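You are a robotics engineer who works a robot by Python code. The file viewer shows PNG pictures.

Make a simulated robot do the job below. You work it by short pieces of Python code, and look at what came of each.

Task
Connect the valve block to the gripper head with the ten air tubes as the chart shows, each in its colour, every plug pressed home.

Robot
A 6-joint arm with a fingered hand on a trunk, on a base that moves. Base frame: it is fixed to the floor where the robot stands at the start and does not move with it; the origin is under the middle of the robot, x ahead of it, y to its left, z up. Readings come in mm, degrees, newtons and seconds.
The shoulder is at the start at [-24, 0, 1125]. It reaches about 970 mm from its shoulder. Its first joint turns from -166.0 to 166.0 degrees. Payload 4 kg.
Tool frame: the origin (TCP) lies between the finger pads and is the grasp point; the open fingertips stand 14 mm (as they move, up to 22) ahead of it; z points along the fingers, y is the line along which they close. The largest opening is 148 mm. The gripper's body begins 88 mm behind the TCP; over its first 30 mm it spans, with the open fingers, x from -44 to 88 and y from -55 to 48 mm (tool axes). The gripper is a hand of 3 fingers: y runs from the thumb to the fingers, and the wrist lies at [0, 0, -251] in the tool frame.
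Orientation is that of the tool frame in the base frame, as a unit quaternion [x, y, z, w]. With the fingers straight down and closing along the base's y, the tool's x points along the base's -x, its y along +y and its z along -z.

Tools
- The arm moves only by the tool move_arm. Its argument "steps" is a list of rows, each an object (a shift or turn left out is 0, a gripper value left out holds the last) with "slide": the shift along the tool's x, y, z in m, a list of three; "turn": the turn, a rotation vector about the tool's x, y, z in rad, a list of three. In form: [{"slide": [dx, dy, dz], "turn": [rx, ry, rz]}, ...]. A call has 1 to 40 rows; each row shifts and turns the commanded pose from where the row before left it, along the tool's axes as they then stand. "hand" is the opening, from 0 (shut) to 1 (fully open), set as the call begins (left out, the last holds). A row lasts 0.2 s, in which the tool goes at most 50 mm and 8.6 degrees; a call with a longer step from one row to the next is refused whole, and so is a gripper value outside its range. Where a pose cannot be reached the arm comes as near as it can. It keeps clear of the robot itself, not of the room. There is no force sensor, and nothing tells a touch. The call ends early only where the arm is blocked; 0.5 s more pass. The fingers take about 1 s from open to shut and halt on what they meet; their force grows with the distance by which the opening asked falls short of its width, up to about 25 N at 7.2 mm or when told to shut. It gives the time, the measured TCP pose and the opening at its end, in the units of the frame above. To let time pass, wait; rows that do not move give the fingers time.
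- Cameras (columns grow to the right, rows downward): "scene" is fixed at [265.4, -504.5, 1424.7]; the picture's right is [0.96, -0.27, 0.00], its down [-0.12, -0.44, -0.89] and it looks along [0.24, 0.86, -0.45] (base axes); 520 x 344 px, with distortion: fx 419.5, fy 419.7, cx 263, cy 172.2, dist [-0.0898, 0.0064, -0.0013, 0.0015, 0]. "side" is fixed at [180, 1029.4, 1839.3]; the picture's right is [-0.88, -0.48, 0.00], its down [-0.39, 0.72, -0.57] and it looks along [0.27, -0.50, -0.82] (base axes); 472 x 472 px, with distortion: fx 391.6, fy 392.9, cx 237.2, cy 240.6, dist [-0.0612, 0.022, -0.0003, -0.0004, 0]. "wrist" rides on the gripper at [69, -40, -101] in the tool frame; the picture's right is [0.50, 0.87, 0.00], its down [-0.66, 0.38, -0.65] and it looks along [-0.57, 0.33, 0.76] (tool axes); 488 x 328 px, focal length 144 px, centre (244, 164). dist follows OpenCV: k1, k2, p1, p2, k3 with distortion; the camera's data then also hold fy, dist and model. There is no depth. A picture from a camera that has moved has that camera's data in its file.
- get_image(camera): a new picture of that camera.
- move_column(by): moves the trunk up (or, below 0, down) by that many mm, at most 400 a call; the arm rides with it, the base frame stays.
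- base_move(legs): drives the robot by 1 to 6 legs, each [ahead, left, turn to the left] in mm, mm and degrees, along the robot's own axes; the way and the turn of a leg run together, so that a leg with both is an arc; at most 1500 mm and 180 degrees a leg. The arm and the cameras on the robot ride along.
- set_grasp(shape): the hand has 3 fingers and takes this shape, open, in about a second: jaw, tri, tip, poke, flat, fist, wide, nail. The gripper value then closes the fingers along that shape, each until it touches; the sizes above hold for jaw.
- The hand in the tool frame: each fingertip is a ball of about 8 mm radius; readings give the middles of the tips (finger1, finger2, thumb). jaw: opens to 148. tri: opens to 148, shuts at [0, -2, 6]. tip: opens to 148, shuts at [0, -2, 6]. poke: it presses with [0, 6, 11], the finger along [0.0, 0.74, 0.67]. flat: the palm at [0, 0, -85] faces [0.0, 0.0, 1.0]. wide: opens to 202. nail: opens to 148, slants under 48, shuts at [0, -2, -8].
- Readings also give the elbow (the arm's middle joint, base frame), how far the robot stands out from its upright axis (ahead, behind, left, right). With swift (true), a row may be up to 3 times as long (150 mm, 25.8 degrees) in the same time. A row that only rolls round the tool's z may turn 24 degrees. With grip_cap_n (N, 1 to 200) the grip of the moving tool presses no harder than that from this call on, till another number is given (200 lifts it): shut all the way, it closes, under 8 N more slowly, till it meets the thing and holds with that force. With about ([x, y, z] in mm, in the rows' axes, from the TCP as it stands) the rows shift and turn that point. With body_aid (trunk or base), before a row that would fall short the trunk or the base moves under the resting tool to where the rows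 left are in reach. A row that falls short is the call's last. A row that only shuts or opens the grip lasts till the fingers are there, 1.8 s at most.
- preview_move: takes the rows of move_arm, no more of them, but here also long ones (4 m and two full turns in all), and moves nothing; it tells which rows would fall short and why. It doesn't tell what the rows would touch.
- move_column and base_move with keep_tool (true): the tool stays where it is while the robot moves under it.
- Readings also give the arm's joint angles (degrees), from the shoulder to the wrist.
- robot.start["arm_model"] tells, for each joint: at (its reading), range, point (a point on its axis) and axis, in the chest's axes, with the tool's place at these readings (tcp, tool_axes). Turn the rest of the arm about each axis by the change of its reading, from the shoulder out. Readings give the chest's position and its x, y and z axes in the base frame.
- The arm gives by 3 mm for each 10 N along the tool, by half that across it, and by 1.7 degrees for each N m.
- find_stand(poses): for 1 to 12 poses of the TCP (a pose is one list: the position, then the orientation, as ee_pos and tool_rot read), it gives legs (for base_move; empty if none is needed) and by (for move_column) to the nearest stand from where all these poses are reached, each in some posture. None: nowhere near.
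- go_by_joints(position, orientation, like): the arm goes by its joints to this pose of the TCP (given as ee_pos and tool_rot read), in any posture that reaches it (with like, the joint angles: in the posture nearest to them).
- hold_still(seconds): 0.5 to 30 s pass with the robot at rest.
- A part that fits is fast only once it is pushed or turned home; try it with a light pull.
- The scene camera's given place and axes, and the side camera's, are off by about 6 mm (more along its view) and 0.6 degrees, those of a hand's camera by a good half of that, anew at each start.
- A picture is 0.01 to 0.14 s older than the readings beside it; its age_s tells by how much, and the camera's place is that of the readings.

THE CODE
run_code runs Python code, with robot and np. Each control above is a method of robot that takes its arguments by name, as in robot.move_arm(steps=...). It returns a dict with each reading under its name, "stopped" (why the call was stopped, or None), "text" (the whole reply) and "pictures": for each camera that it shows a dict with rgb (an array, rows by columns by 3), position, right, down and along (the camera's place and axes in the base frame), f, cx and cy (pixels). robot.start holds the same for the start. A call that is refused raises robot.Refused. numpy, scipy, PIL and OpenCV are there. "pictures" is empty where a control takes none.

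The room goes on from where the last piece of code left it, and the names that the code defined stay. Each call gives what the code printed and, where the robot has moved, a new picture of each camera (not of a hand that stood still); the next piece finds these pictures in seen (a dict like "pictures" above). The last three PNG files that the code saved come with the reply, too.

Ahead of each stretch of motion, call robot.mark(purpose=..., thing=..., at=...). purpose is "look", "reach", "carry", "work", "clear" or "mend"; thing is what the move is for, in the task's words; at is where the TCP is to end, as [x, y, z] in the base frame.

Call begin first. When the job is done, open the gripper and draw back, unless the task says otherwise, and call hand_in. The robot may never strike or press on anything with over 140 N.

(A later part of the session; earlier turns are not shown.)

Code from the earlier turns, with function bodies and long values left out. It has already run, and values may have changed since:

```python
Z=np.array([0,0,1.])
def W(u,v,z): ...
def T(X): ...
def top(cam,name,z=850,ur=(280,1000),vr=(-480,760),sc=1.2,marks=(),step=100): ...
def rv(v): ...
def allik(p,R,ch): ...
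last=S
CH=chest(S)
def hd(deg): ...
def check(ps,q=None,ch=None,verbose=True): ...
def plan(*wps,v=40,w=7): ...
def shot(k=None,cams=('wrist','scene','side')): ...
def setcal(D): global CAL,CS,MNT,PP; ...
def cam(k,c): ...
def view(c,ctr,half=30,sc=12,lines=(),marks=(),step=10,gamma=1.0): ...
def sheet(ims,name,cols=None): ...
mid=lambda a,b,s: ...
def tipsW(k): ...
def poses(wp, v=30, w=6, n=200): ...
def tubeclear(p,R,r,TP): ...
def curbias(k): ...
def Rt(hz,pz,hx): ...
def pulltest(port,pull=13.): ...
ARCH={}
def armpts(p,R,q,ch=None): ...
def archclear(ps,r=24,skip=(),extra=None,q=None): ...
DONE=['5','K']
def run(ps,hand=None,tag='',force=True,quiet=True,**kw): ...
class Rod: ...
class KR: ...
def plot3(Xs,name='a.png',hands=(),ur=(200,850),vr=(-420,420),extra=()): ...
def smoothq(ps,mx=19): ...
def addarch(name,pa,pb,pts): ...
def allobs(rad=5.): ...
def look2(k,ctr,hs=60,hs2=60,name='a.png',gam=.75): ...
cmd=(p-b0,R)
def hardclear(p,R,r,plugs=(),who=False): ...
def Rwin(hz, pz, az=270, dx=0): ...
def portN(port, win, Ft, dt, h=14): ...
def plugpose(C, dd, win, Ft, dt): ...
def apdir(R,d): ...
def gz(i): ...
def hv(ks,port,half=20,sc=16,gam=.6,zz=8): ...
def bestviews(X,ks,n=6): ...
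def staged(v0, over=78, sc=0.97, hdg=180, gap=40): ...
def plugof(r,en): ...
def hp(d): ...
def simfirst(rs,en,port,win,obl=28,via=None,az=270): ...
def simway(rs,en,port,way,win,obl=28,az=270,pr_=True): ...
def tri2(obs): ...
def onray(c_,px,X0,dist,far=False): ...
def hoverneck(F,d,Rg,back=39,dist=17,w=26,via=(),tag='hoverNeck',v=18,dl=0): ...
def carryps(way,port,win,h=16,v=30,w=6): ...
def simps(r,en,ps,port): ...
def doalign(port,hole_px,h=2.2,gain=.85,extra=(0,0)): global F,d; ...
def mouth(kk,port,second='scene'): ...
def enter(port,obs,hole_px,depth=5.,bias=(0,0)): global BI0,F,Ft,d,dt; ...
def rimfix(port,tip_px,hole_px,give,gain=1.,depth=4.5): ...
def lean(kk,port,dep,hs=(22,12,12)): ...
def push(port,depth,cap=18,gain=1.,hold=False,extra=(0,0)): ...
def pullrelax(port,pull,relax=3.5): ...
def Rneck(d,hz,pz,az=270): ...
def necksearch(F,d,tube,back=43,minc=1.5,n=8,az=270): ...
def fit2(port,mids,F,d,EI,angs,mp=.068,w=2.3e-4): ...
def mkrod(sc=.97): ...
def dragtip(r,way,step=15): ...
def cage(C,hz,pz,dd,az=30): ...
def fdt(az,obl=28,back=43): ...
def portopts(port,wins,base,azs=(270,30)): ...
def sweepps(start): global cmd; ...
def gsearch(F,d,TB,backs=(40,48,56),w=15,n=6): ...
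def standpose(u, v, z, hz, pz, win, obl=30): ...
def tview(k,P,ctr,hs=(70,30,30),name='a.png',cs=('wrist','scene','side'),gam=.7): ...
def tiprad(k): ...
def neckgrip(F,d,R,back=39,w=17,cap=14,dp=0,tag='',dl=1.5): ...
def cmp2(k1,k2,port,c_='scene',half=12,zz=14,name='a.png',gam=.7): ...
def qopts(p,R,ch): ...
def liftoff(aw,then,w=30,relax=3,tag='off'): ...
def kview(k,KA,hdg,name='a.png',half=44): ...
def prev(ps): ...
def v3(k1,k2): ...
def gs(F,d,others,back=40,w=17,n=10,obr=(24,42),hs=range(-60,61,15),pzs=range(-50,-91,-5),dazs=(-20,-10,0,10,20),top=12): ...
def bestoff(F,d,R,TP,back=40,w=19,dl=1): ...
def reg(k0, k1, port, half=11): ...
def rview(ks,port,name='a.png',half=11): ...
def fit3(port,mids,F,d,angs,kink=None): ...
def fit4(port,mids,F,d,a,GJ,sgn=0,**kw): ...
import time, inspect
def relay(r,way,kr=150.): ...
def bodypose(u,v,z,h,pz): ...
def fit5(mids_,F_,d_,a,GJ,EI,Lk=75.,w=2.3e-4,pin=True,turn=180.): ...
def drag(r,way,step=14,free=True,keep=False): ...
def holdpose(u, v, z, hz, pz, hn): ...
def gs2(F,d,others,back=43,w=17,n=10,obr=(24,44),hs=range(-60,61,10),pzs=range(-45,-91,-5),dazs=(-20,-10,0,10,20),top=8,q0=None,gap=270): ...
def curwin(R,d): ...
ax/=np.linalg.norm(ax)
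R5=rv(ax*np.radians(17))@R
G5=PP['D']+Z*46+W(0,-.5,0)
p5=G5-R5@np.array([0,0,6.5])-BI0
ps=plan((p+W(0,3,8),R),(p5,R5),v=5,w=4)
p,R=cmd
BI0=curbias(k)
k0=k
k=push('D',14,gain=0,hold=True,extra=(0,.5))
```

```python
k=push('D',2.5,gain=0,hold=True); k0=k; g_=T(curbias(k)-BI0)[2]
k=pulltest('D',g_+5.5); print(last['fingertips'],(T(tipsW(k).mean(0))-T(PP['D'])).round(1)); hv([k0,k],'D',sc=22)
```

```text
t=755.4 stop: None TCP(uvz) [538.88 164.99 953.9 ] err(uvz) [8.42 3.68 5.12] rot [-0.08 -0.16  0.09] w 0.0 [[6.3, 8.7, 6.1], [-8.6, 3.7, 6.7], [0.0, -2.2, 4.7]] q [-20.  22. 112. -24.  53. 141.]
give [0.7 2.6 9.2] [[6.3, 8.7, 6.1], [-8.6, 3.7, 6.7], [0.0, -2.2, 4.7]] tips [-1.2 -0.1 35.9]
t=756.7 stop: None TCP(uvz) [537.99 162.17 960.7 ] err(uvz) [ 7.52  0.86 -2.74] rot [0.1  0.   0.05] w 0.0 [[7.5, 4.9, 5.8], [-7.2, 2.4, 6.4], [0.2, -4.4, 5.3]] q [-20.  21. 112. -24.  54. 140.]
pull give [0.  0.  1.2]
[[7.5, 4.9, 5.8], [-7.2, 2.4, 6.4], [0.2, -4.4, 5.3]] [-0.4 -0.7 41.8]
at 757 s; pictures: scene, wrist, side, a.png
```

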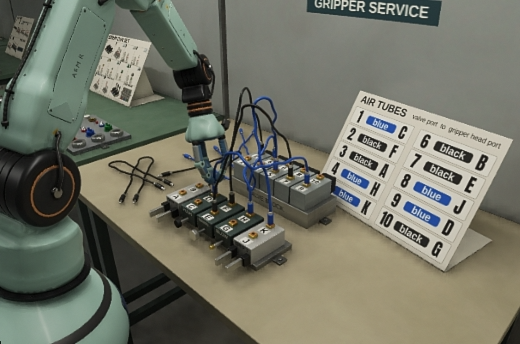

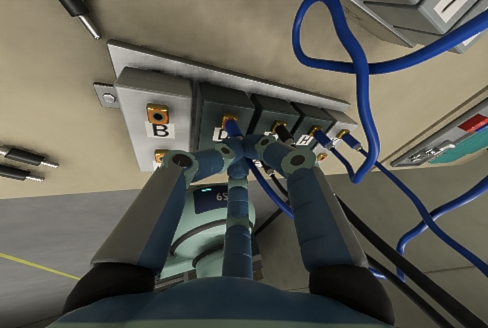

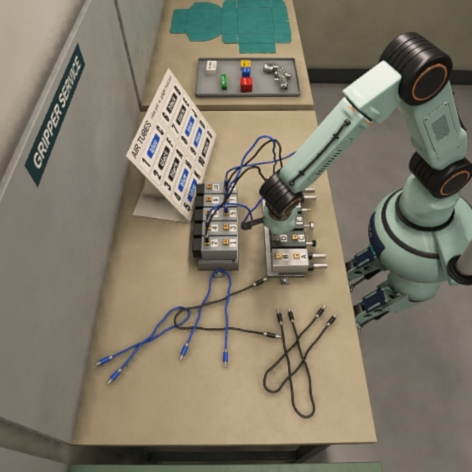

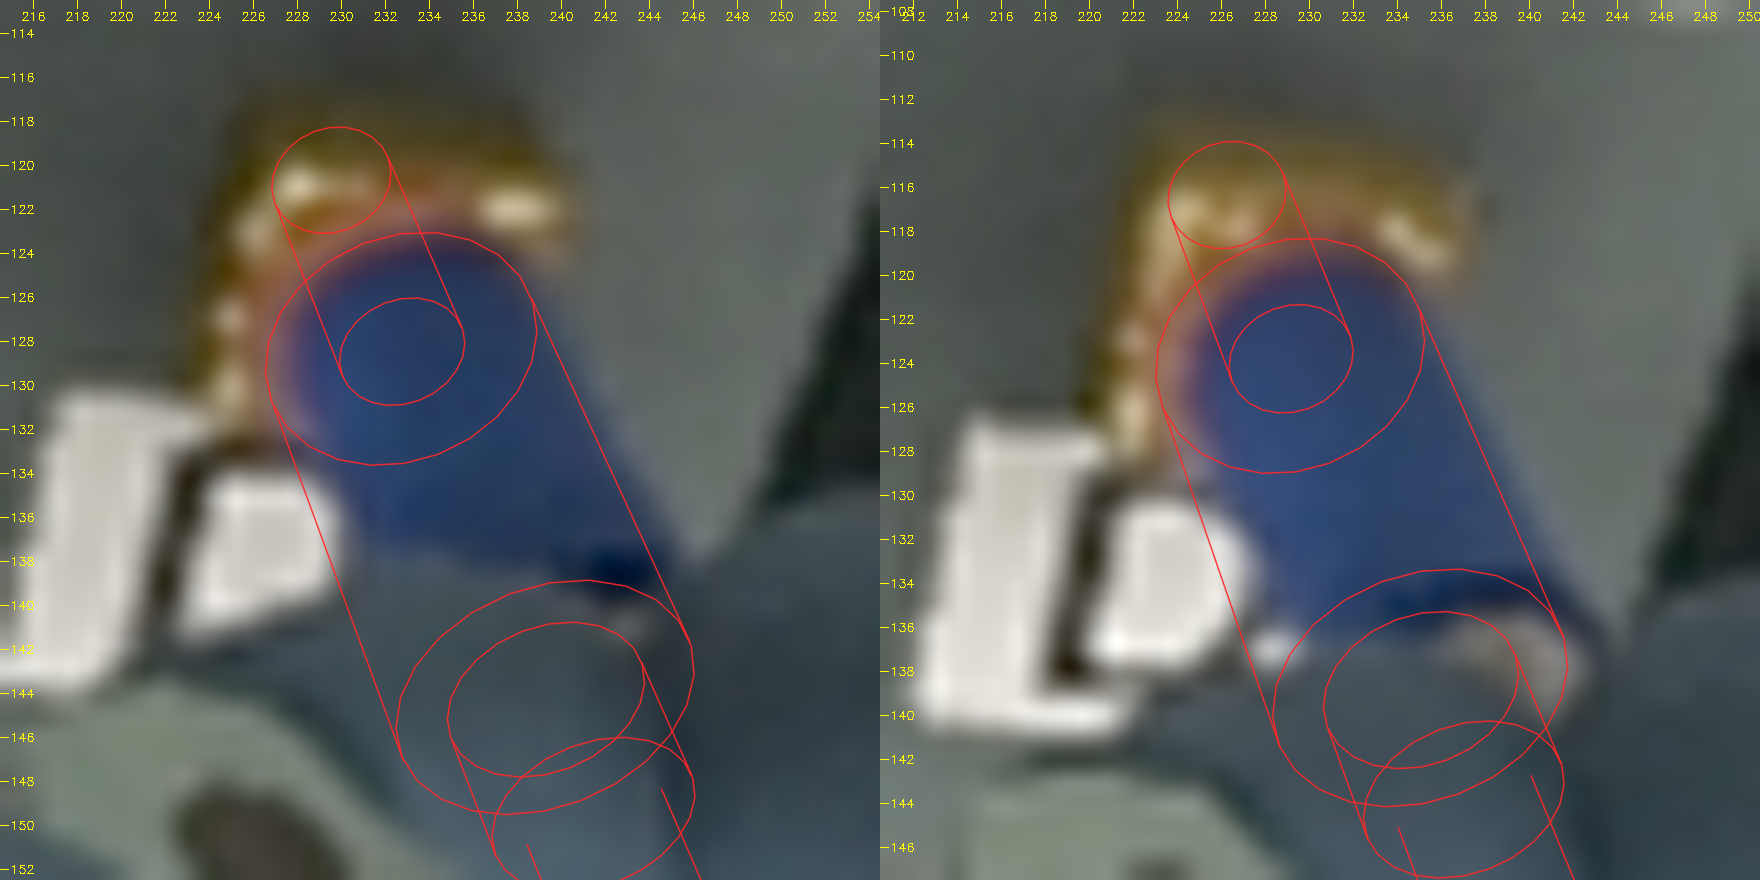

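```python
p,R=cmd; k1=k
k=run([(p+Z*2.5,R),(p+Z*4.5,R)],tag='pullD2'); k=shot(); print('give',T(curbias(k)-BI0).round(1),last['fingertips'],(T(tipsW(k).mean(0))-T(PP['D'])).round(1)); hv([k1,k],'D',sc=22)
```

```text
t=757.6 stop: None TCP(uvz) [539.07 162.47 962.9 ] err(uvz) [ 8.61  1.17 -5.04] rot [0.15 0.13 0.15] w 0.0 [[7.5, 4.9, 5.8], [-7.4, 1.1, 5.9], [0.2, -4.4, 5.3]] q [-20.  21. 112. -24.  54. 140.]
give [ 0.5  0.2 -1.4] [[7.5, 4.9, 5.8], [-7.4, 1.1, 5.9], [0.2, -4.4, 5.3]] [ 0.1 -0.1 43.7]
at 758 s; pictures: scene, wrist, side, a.png
```

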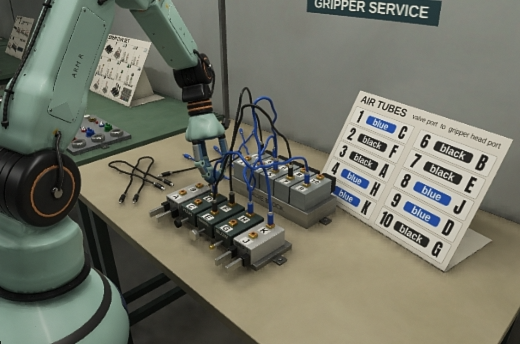

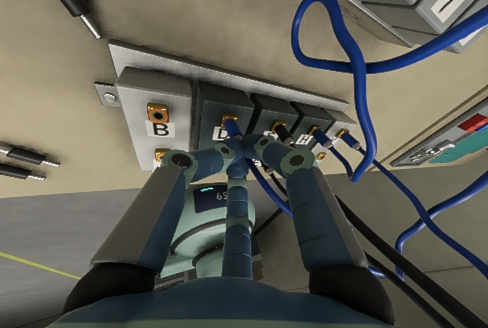

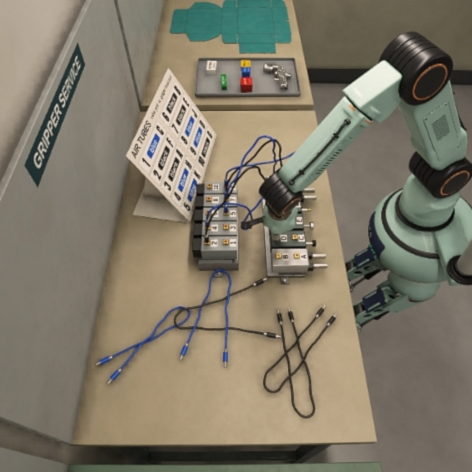

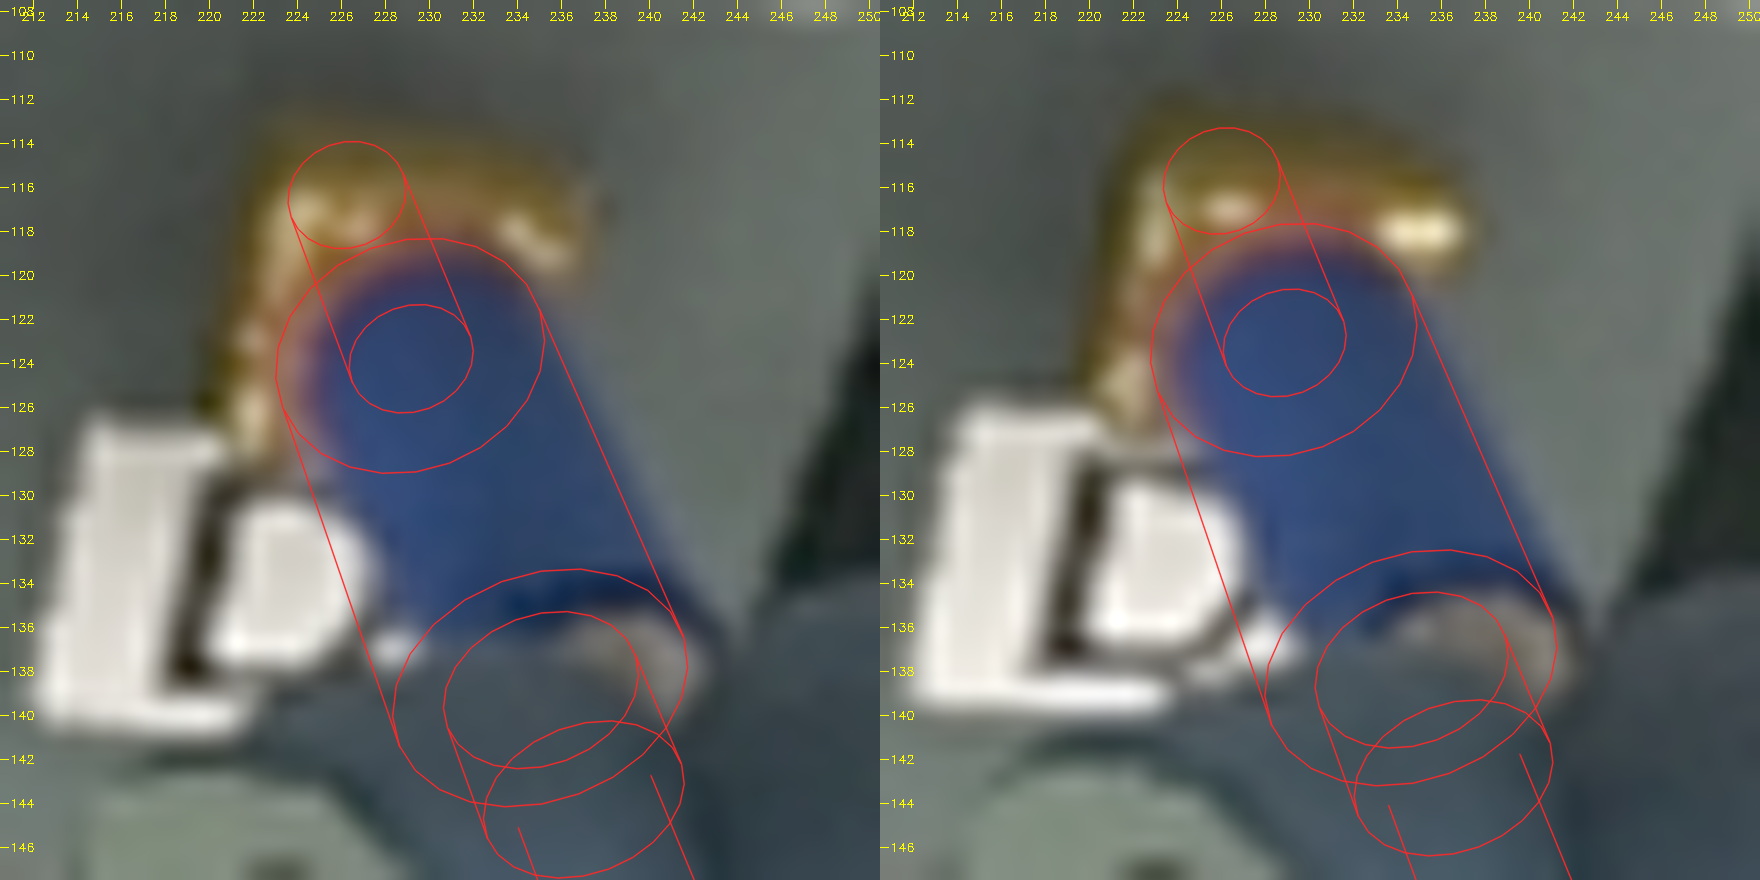

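```python
DONE.append('D')
top(cam(k,'side'),'a.png',z=853,ur=(320,1050),vr=(180,720),sc=2.2,step=50)
sheet([view(cam(k,'scene'),np.array([140,180]),40,22,gamma=.7,step=10)],'b.png',1)
```

```text
at 758 s; pictures: a.png, b.png
```

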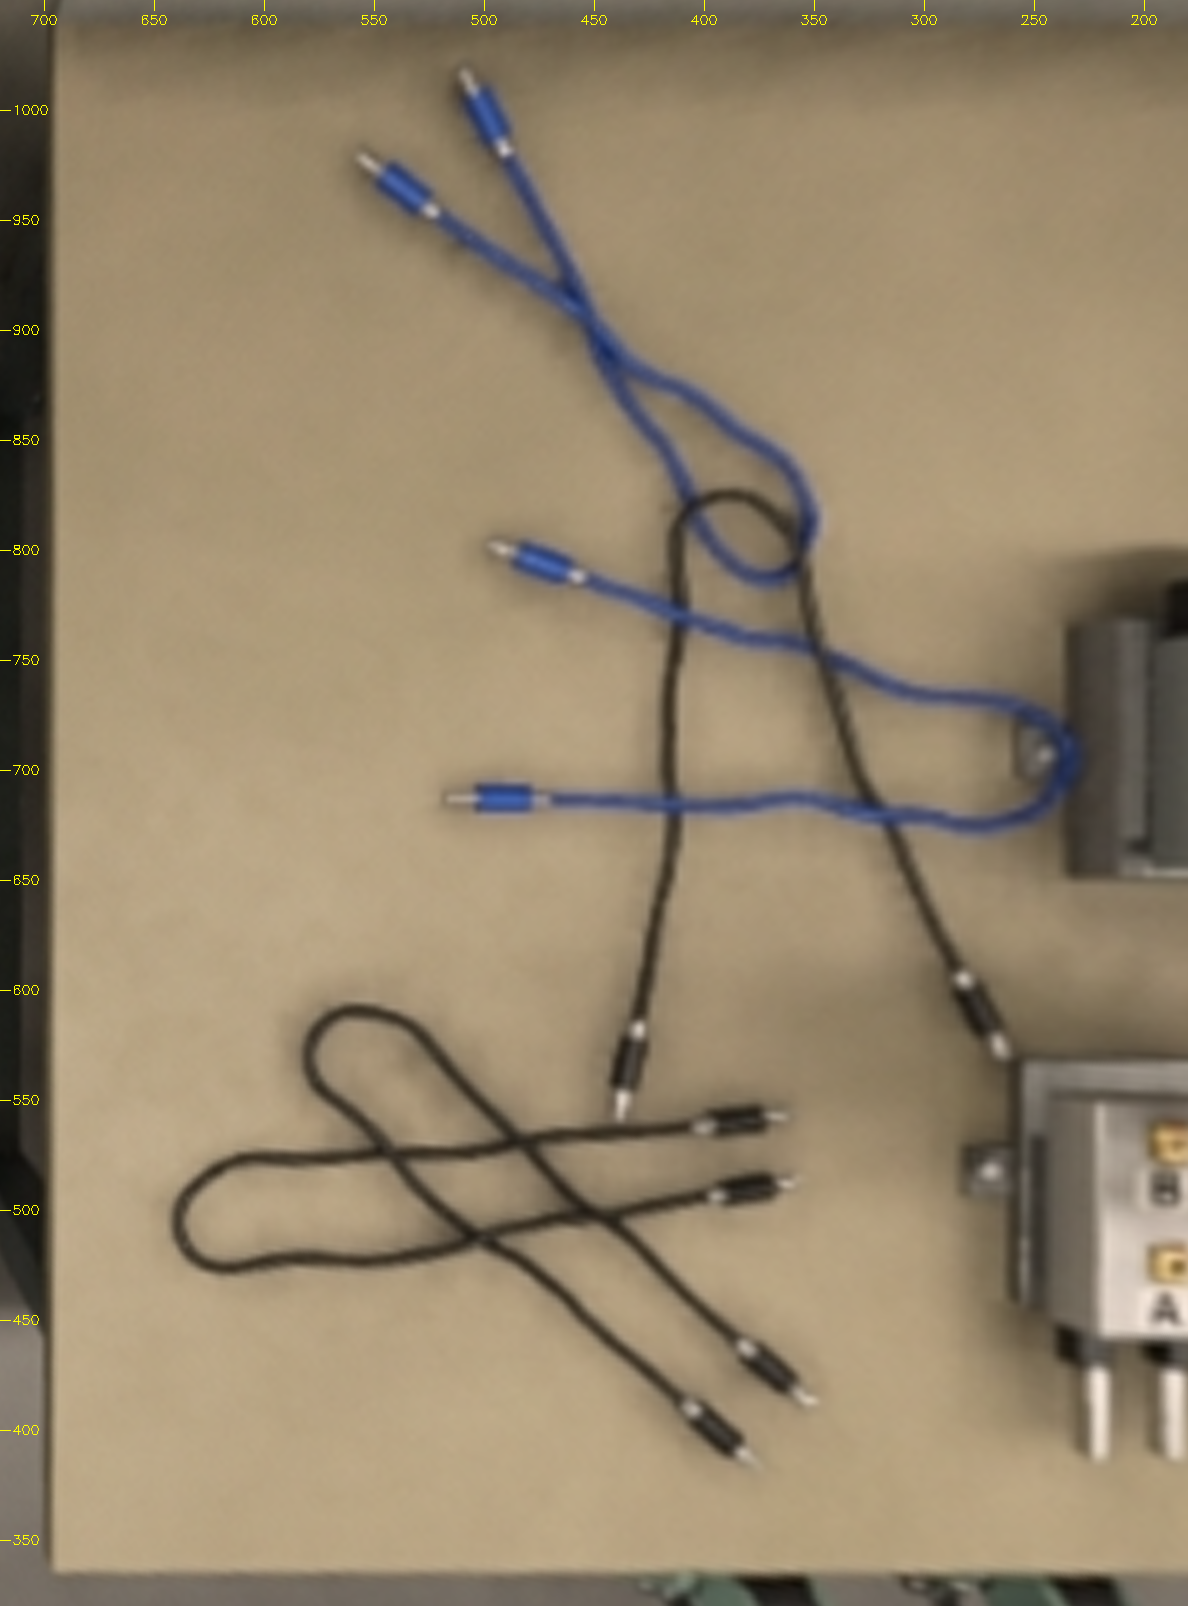

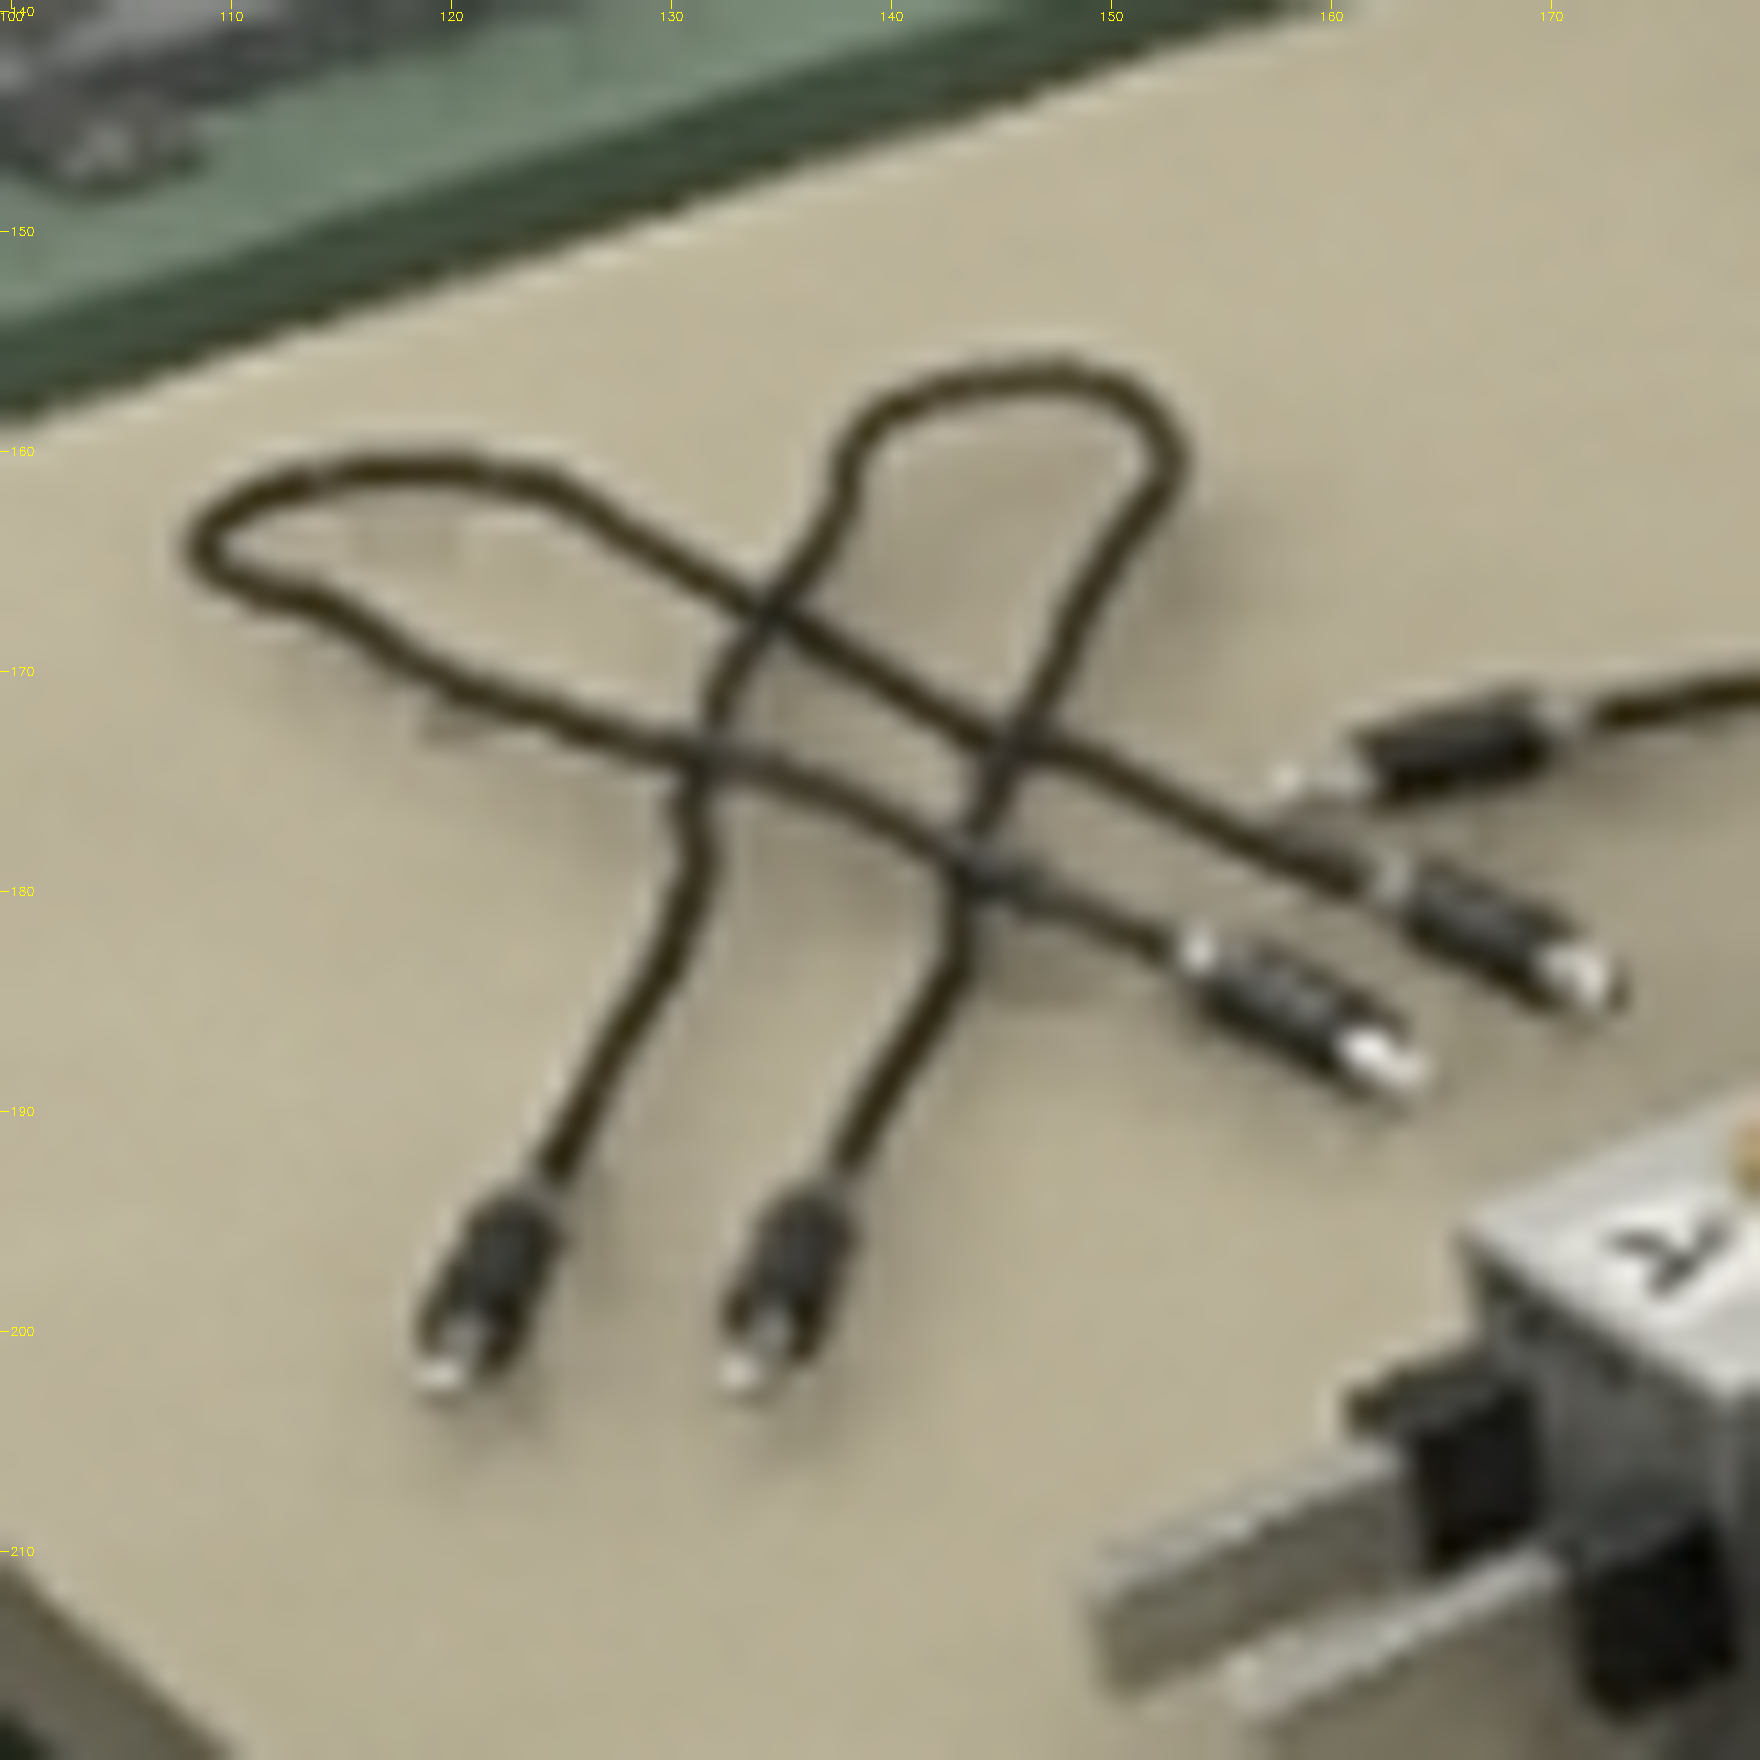

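```python
p,R=cmd; BI=BI0.copy()
KA=W(590,560,854); 
pe=(W(555,330,1075)-BI,Rt(240,-85,20))
wp=[(p+W(0,0,-2),R),(p+W(3,12,16),R),(p+W(8,50,55),mid(R,pe[1],.25)),pe]
ps=[wp[0]]+smoothq(poses(wp[1:],v=26,w=6.5)); check(ps); print(archclear([(p_+BI,R_) for p_,R_ in ps],21))
robot.mark(purpose='clear',thing='plug in port D',at=[float(x) for x in ps[-1][0]])
k=run(ps,hand=26/148,tag='relD2'); k=shot()
look2(k,(580,70,1030),hs=60,hs2=68)
```

```text
rows 11 ik True margin 32 maxdq 5 min|j5| 54 clear 58 head:fing q [-32.  16.  96.  -7.  67. 105.]
[27, 35, 49, 63, 80, 90, 101, 117, 138, 151, 157]
t=760.1 stop: None TCP(uvz) [ 552.47  331.43 1074.3 ] err(uvz) [ 5.01  2.12 -4.78] rot [-0.04  0.28  0.18] w 27.5 [[17.3, 11.4, 5.4], [-17.5, 11.4, 6.0], [-0.2, -20.2, 6.6]] q [-32.  17.  94.  -7.  67. 104.]
at 760 s; pictures: scene, wrist, side, a.png
```

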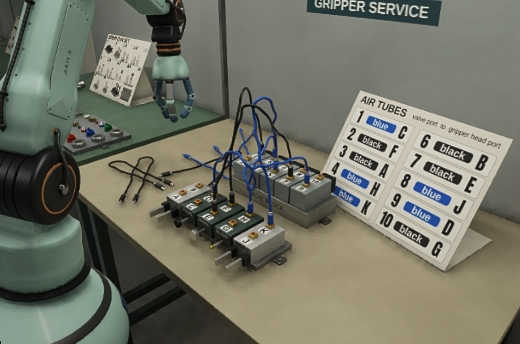

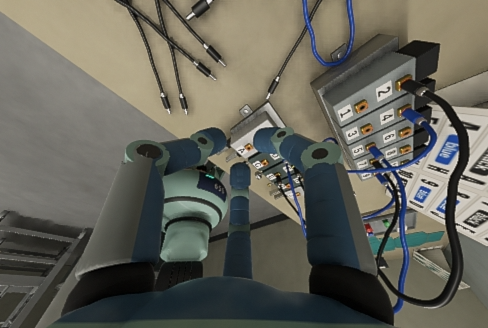

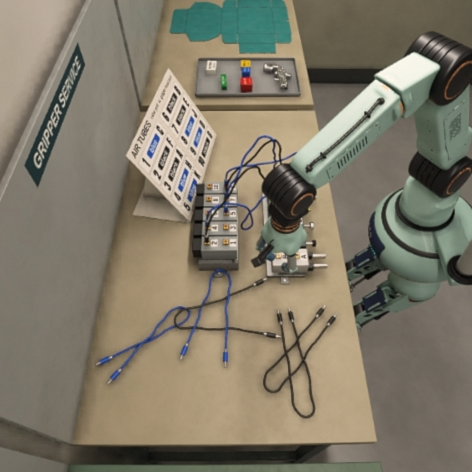

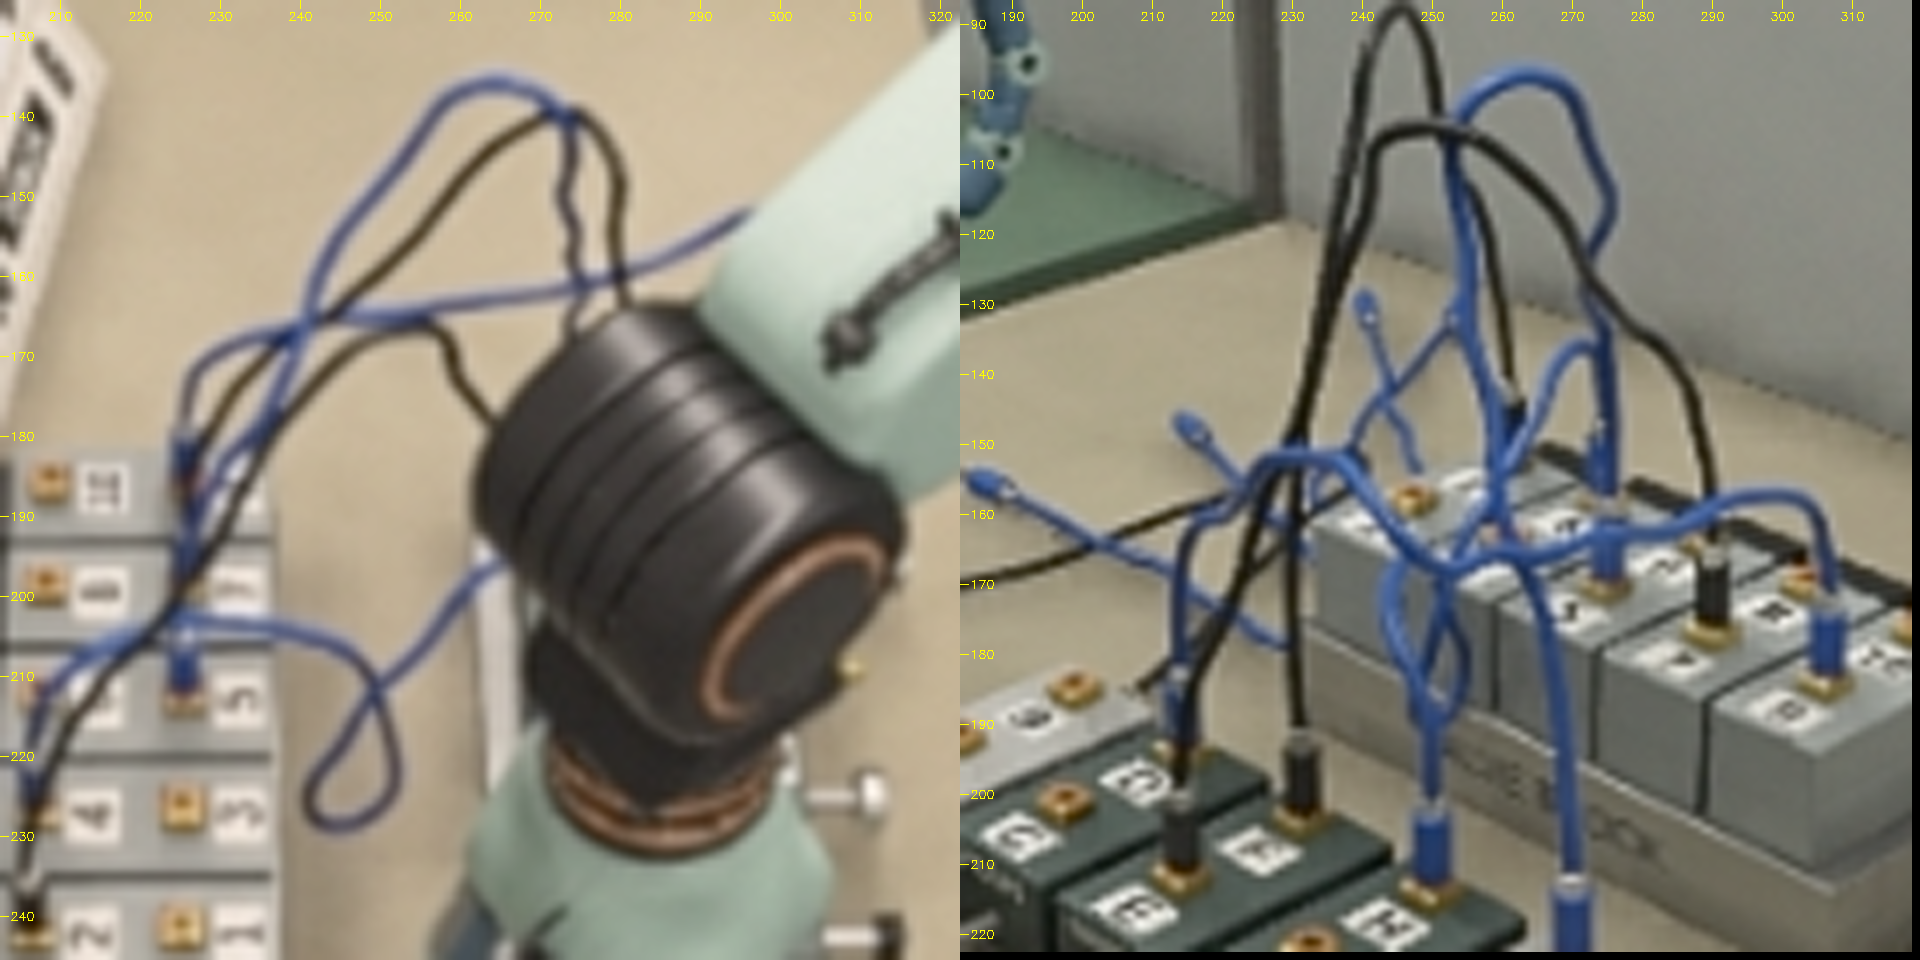

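```python
addarch('9D','9','D',[(684,-8,1000),(660,-8,1018),(600,-12,1022),(545,-25,1035),(490,-20,1050),(470,20,1065),(480,80,1060),(515,130,1020),(535,155,990)])
def popts(port,wins,ob=28,ch=None):
    dt_=np.array([0,-np.sin(np.radians(ob)),np.cos(np.radians(ob))]); Ft_=np.array([0,1,6.])+42*dt_
    for win in wins:
        p,R=portN(port,win,Ft_,dt_,h=-5); qs=[q for q in allik(p-BI,R,ch or CH) if q[4]>0]
        cl={n:int(tubeclear(p,R,9,v)) for n,v in ARCH.items() if tubeclear(p,R,9,v)<12}
        ar={}
        if qs:
            A=armpts(p,R,qs[0])
            for n,v in ARCH.items():
                e=(np.linalg.norm(A[:,None,:3]-v[None],axis=2).min(1)-A[:,3]-3).min()
                if e<12: ar[n]=int(e)
        print(port,win,qs[0].round().astype(int) if qs else None,hardclear(p-Z*9,R,20,DONE,True),'fing',cl,'body',ar)
for port in ('3','6','1','8','10'): popts(port,range(0,360,30))
```

```text
9D length 499
3 0 [ -7  14 116 -16  15  21] (24.4, 'plug5', 'f1.2') fing {'5K': 7, '4H': -8, '2F': -5} body {'2F': -14}
3 30 [  1  16 113  38  24 -63] (24.7, '3', 'f2.0') fing {'5K': 9, '4H': -7, '2F': 2} body {'2F': -14}
3 60 [  6  21 103  40  43 -95] (13.4, 'plug5', 'f2.6') fing {'5K': -10, '4H': -11, '2F': -15, '7E': 7} body {'5K': -9}
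3 90 [   7   29   89   33   62 -115] (1.8, 'plug5', 'f2.7') fing {'5K': -10, '4H': -3, '7E': 7} body {}
3 120 [   5   38   73   24   80 -133] (13.4, 'plug5', 'f2.6') fing {'5K': 9, '4H': 1, '2F': 9, '7E': 0} body {}
3 150 [   1   46   58   13   94 -153] (13.4, 'plug4', 'f2.6') fing {'4H': -9, '2F': -8} body {}
3 180 [  -5   50   50    2  101 -175] (1.8, 'plug4', 'f2.7') fing {'5K': 9, '4H': -9, '2F': -9} body {}
3 210 [-10  48  54 -11  97 161] (13.4, 'plug4', 'f2.6') fing {'4H': -6, '2F': -1} body {}
3 240 [-15  41  67 -21  86 141] (17.2, 'plug2', 'f2.10') fing {'4H': -11, '2F': -8} body {}
3 270 [-18  33  83 -31  69 122] (24.5, 'plug4', 'f0.2') fing {'4H': -2, '2F': -14} body {}
3 300 [-18  24  99 -40  51 104] (22.8, 'plug4', 'f0.0') fing {'4H': 2, '2F': -15} body {}
3 330 [-15  17 110 -44  31  79] (22.8, 'plug5', 'f1.0') fing {'4H': -9, '2F': -11} body {'2F': 6}
6 0 [  0  20 106   0  19   0] (1.8, 'plug5', 'f2.7') fing {'5K': -10, '4H': 10} body {'2F': 0}
6 30 [  7  22 101  36  31 -65] (13.4, 'plug5', 'f2.6') fing {'5K': -7, '4H': 7, '7E': -4} body {'5K': -5}
6 60 [ 11  29  90  37  51 -94] (17.2, 'plug7', 'f2.10') fing {'5K': 1, '4H': 11, '7E': -4} body {}
6 90 [  12   38   72   31   71 -114] (24.5, 'plug5', 'f0.2') fing {'5K': 8} body {}
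6 120 [   9   49   51   22   91 -133] (22.8, 'plug5', 'f0.0') fing {} body {}
6 150 [   5   63   23   13  112 -153] (22.8, 'plug4', 'f1.0') fing {} body {'5K': -9, '7E': 5}
6 180 None (24.4, 'plug4', 'f1.2') fing {} body {}
6 210 [ -5  63  23 -13 112 153] (24.7, '6', 'f2.0') fing {'4H': 8} body {'2F': 1}
6 240 [ -9  49  51 -23  91 133] (13.4, 'plug4', 'f2.6') fing {'4H': 9} body {}
6 270 [-12  38  72 -31  71 114] (1.8, 'plug4', 'f2.7') fing {'5K': 9, '4H': -4, '2F': 10} body {}
6 300 [-11  29  90 -37  50  94] (13.4, 'plug4', 'f2.6') fing {'4H': -3, '2F': -8} body {'2F': -2}
6 330 [ -7  22 102 -36  30  65] (13.4, 'plug5', 'f2.6') fing {'4H': -9, '2F': -3} body {'2F': -19}
1 0 [-14  15 114 -27  18  38] (25.3, '1', 'f2.0') fing {'2F': 6} body {}
1 30 [ -6  16 113  31  21 -51] (24.7, '1', 'f2.0') fing {'2F': -12} body {'2F': -14}
1 60 [  0  21 104  40  40 -89] (22.8, 'plug2', 'f1.0') fing {'4H': 11, '2F': -26} body {'2F': -21}
1 90 [   2   29   90   33   59 -111] (24.4, 'plug2', 'f1.2') fing {'4H': -9, '2F': -22} body {'2F': 2}
1 120 [   0   38   73   25   78 -129] (17.2, 'plug4', 'f2.10') fing {'5K': -11, '4H': -9, '2F': -9, '7E': 8} body {}
1 150 [  -4   46   57   15   93 -148] (13.4, 'plug2', 'f2.6') fing {'2F': 1} body {}
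1 180 [  -9   51   47    3  102 -171] (1.8, 'plug2', 'f2.7') fing {'2F': -10} body {}
1 210 [-14  50  49  -9 100 165] (13.4, 'plug2', 'f2.6') fing {'2F': 1} body {}
1 240 [-19  44  62 -20  89 144] (24.7, '1', 'f2.0') fing {'2F': -8} body {}
1 270 [-23  36  78 -30  73 125] (24.5, 'plug2', 'f0.2') fing {'2F': -3} body {}
1 300 [-24  27  94 -39  55 107] (22.8, 'plug2', 'f0.0') fing {'2F': 10} body {}
1 330 [-21  20 107 -44  36  84] (24.7, '1', 'f2.0') fing {} body {}
8 0 [  6  20 105  11  19 -16] (1.8, 'plug7', 'f2.7') fing {'5K': -12, '7E': -10} body {'5K': -14, '7E': 8}
8 30 [ 13  24  99  38  34 -72] (13.4, 'plug7', 'f2.6') fing {'5K': 5, '7E': 5, '9D': 9} body {}
8 60 [ 17  31  86  37  54 -98] (17.2, 'plug9', 'f2.10') fing {} body {}
8 90 [  16   41   68   30   75 -117] (24.5, 'plug7', 'f0.2') fing {} body {}
8 120 [  14   52   46   22   95 -136] (22.8, 'plug7', 'f0.0') fing {} body {}
8 150 None (24.7, '8', 'f2.0') fing {} body {}
8 180 None (25.3, '8', 'f2.0') fing {} body {}
8 210 [ -1  61  26 -14 109 149] (24.7, '8', 'f2.0') fing {} body {}
8 240 [ -5  48  54 -23  88 129] (22.8, 'plug7', 'f1.0') fing {} body {}
8 270 [ -7  37  75 -31  68 111] (24.4, 'plug7', 'f1.2') fing {'7E': 11} body {}
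8 300 [ -6  28  91 -37  47  90] (17.2, 'plug5', 'f2.10') fing {'5K': 8} body {}
8 330 [ -1  22 102 -32  27  57] (13.4, 'plug7', 'f2.6') fing {'5K': -10, '2F': -5, '7E': 0} body {'2F': 5}
10 0 [ 13  21 103  20  21 -29] (1.8, 'plug9', 'f2.7') fing {'5K': -15, '7E': -3, '9D': -7} body {'5K': 2}
10 30 [ 19  26  96  39  38 -77] (13.4, 'plug9', 'f2.6') fing {} body {}
10 60 [  22   33   82   36   59 -101] (24.7, '10', 'f2.0') fing {} body {}
10 90 [  21   44   63   29   79 -120] (24.5, 'plug9', 'f0.2') fing {} body {}
10 120 [  18   56   37   21  100 -138] (22.8, 'plug9', 'f0.0') fing {} body {}
10 150 None (24.7, '10', 'f2.0') fing {} body {}
10 180 None (25.3, '10', 'f2.0') fing {} body {}
10 210 [  4  62  25 -15 109 144] (24.7, '10', 'f2.0') fing {} body {'5K': 1}
10 240 [  0  47  55 -24  86 125] (22.8, 'plug9', 'f1.0') fing {} body {}
10 270 [ -2  36  76 -31  65 106] (24.4, 'plug9', 'f1.2') fing {} body {}
10 300 [  0  28  92 -36  44  84] (17.2, 'plug7', 'f2.10') fing {'7E': 9} body {}
10 330 [  5  22 102 -26  25  47] (13.4, 'plug9', 'f2.6') fing {'5K': 3, '7E': 3} body {'5K': -4}
at 760 s; pictures: none, as the robot has not moved
```

```python
def staged2(v0,over=88,hdg=180,gap=38,EI=600,GJ=.8,mu=.6):
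    a=T(hd(hdg))[:2]; n=np.array([-a[1],a[0]]); E=np.array([335,v0]); tip=E+a*over; ap=tip-a*277
    r=Rod(EI=EI,mp=.068,w=2.3e-4,GJ=GJ,mu=mu); r.L=r.L.copy(); r.L[1:-1]*=.97
    P=[tip+n*gap/2,ap+a*60+n*24,ap+a*15+n*19,ap,ap+a*15-n*19,ap+a*60-n*24,tip-n*gap/2]; P=np.c_[np.array(P),np.full(7,854.5)]
    r.setcurve(P,np.r_[-n,0]); r.obs=allobs()
    for _ in range(14): r.relax(8)
    return r
t0=time.time(); out=[]
for GJ in (.8,.05):
  for v0 in (340,420):
    rs=staged2(v0,GJ=GJ); print('GJ',GJ,'v0',v0,[(T(plugof(rs,e)[0]).round(),hp(plugof(rs,e)[1])) for e in (0,1)])
    for port in ('B',):
        r,Xs=simway(rs,0,port,[(300,v0-30,900,185,-35,5),(400,v0-70,1000,220,-60,40),(500,250,990,250,-80,70)],80); out.append(r.X())
plot3(out,vr=(-100,700)); print(time.time()-t0)
```

```text
GJ 0.8 v0 340 [(array([279., 317., 797.]), (180, -41)), (array([279., 363., 797.]), (180, -41))]
end 0 win 80 other plug [306. 358. 772.] (184, -69) kink [ 428.  401. 1009.] 
   track [(268, 361, 789), (266, 345, 794), (270, 344, 790), (278, 342, 781), (286, 338, 774), (294, 337, 768), (299, 346, 762), (298, 355, 761)]
GJ 0.8 v0 420 [(array([279., 397., 797.]), (180, -41)), (array([279., 443., 797.]), (180, -41))]
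end 0 win 80 other plug [299. 448. 778.] (160, -60) kink [471. 425. 984.] 
   track [(268, 441, 789), (266, 425, 794), (270, 424, 790), (278, 421, 781), (287, 418, 774), (294, 426, 765), (296, 444, 762), (293, 454, 765)]
GJ 0.05 v0 340 [(array([279., 317., 797.]), (180, -41)), (array([279., 363., 797.]), (180, -41))]
end 0 win 80 other plug [318. 371. 767.] (154, -77) kink [ 386.  350. 1024.] 
   track [(268, 361, 789), (265, 347, 795), (268, 348, 791), (275, 345, 783), (285, 339, 775), (297, 335, 767), (307, 344, 758), (309, 358, 755)]
GJ 0.05 v0 420 [(array([279., 397., 797.]), (180, -41)), (array([279., 443., 797.]), (180, -41))]
end 0 win 80 other plug [313. 462. 772.] (135, -68) kink [ 407.  379. 1007.] 
   track [(268, 441, 789), (265, 427, 795), (268, 428, 791), (276, 425, 782), (286, 419, 774), (297, 423, 764), (304, 439, 757), (305, 455, 758)]
12.20979928970337
at 760 s; pictures: a.png
```

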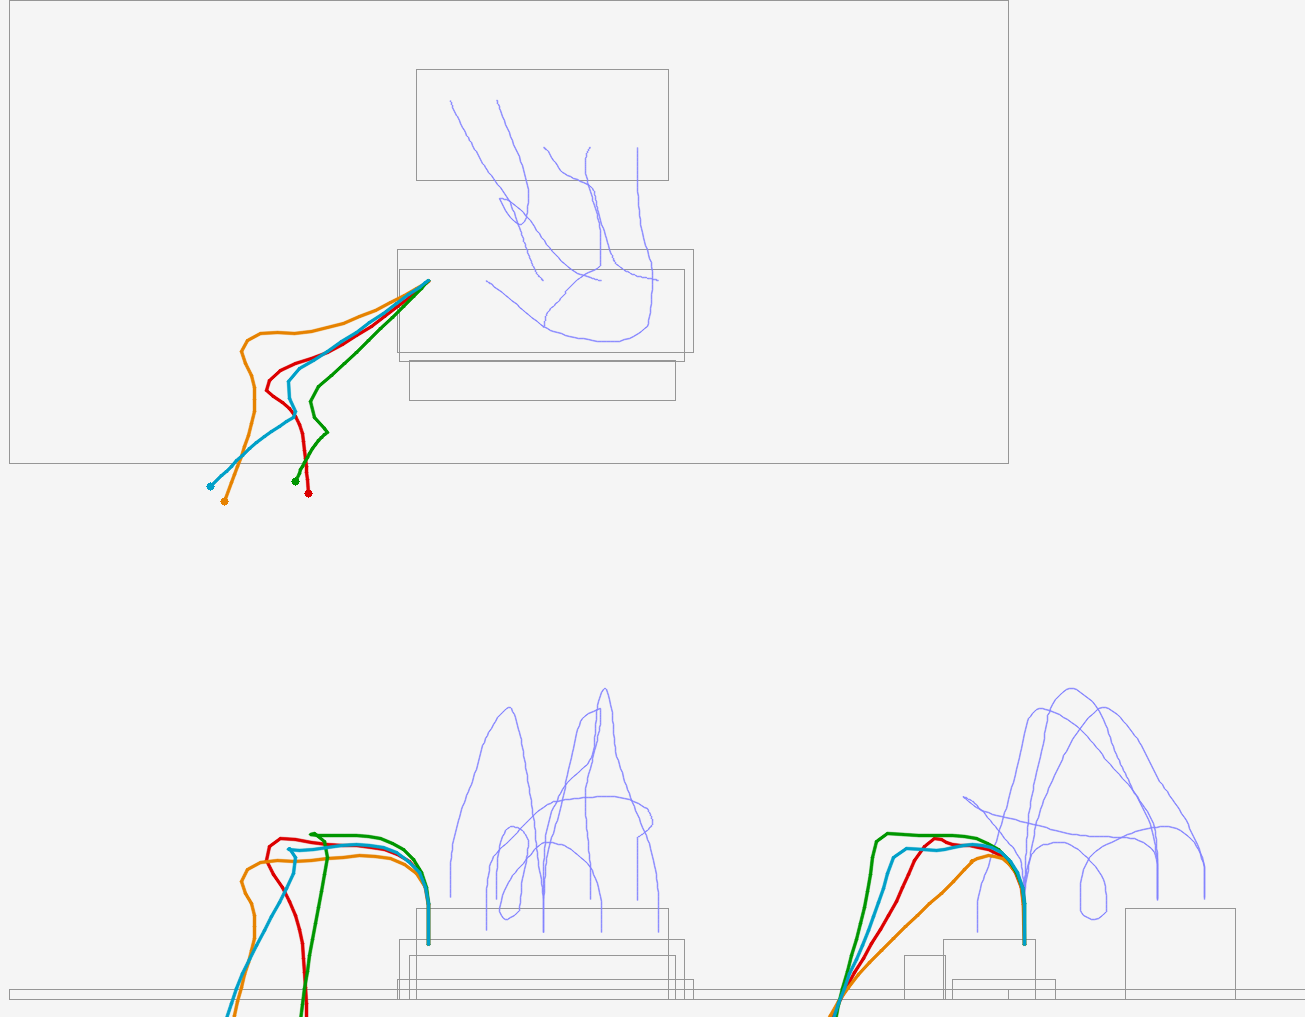

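```python
t0=time.time(); out=[]
ways={'hi':([(290,350,900,180,-40,0),(400,330,1100,200,-60,20),(560,320,1200,270,-85,80),(590,270,1100,0,-85,110)],110),
 'far':([(290,350,900,180,-40,0),(400,330,1060,200,-60,20),(580,330,1150,270,-80,90),(690,310,1110,0,-65,150),(610,250,1020,0,-85,130)],110),
 'far2':([(290,350,900,180,-40,0),(400,330,1080,200,-60,20),(560,330,1210,270,-80,90),(660,310,1190,0,-65,150),(600,250,1060,0,-85,130)],110)}
for EI,GJ in ((600,.8),(450,.05)):
  rs=staged2(380,GJ=GJ,EI=EI); print(EI,GJ)
  for n,(w_,win) in ways.items():
    print(n,end=' '); r,Xs=simway(rs,0,'B',w_,win); out.append(r.X())
plot3(out,vr=(-100,700)); print(time.time()-t0)
```

```text
600 0.8
hi end 0 win 110 other plug [514. 399. 854.] (59, -4) kink [349. 205. 926.] 
   track [(267, 401, 790), (267, 393, 790), (272, 394, 784), (278, 394, 778), (284, 393, 772), (293, 394, 766), (332, 408, 823), (455, 419, 854), (529, 427, 855), (522, 415, 854), (521, 414, 853), (521, 414, 853), (521, 413, 852), (522, 413, 853)]
far end 0 win 110 other plug [423. 401. 854.] (170, -5) kink [678. 362. 926.] 
   track [(267, 401, 790), (267, 394, 790), (272, 394, 784), (277, 392, 779), (283, 391, 773), (292, 388, 768), (306, 399, 810), (332, 409, 839), (406, 408, 854), (409, 407, 853), (410, 407, 853), (411, 406, 853), (411, 405, 853), (411, 405, 853), (410, 404, 853), (410, 404, 853)]
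far2 end 0 win 110 other plug [507. 383. 854.] (60, -4) kink [349. 183. 932.] 
   track [(267, 401, 790), (268, 393, 790), (272, 394, 784), (277, 393, 779), (284, 392, 773), (294, 391, 766), (332, 410, 825), (456, 425, 854), (524, 436, 856), (514, 418, 856), (512, 401, 854), (512, 400, 853), (513, 399, 853), (513, 398, 853), (513, 397, 853), (513, 397, 853), (513, 396, 853)]
450 0.05
hi end 0 win 110 other plug [326. 398. 844.] (181, -18) kink [584. 411. 918.] 
   track [(270, 402, 786), (270, 399, 786), (274, 403, 782), (280, 403, 775), (286, 400, 770), (294, 398, 764), (304, 397, 765), (332, 406, 818), (332, 407, 840), (332, 406, 826), (332, 405, 816), (331, 402, 815), (328, 398, 817), (318, 397, 828)]
far end 0 win 110 other plug [333. 399. 844.] (181, -18) kink [591. 409. 918.] 
   track [(270, 402, 786), (270, 399, 786), (274, 403, 782), (279, 402, 776), (285, 398, 771), (292, 393, 766), (304, 392, 760), (308, 399, 786), (309, 404, 808), (331, 404, 818), (332, 404, 821), (332, 405, 822), (331, 404, 821), (331, 399, 821), (329, 396, 823), (322, 397, 834)]
far2 end 0 win 110 other plug [385. 411. 854.] (171, -1) kink [645. 374. 899.] 
   track [(270, 402, 786), (270, 399, 786), (274, 403, 782), (279, 402, 776), (286, 399, 770), (294, 396, 764), (305, 395, 770), (332, 410, 819), (332, 411, 847), (366, 414, 853), (369, 413, 853), (371, 413, 853), (371, 413, 852), (371, 413, 852), (371, 413, 852), (370, 412, 853), (371, 413, 853)]
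37.10456657409668
at 760 s; pictures: a.png
```

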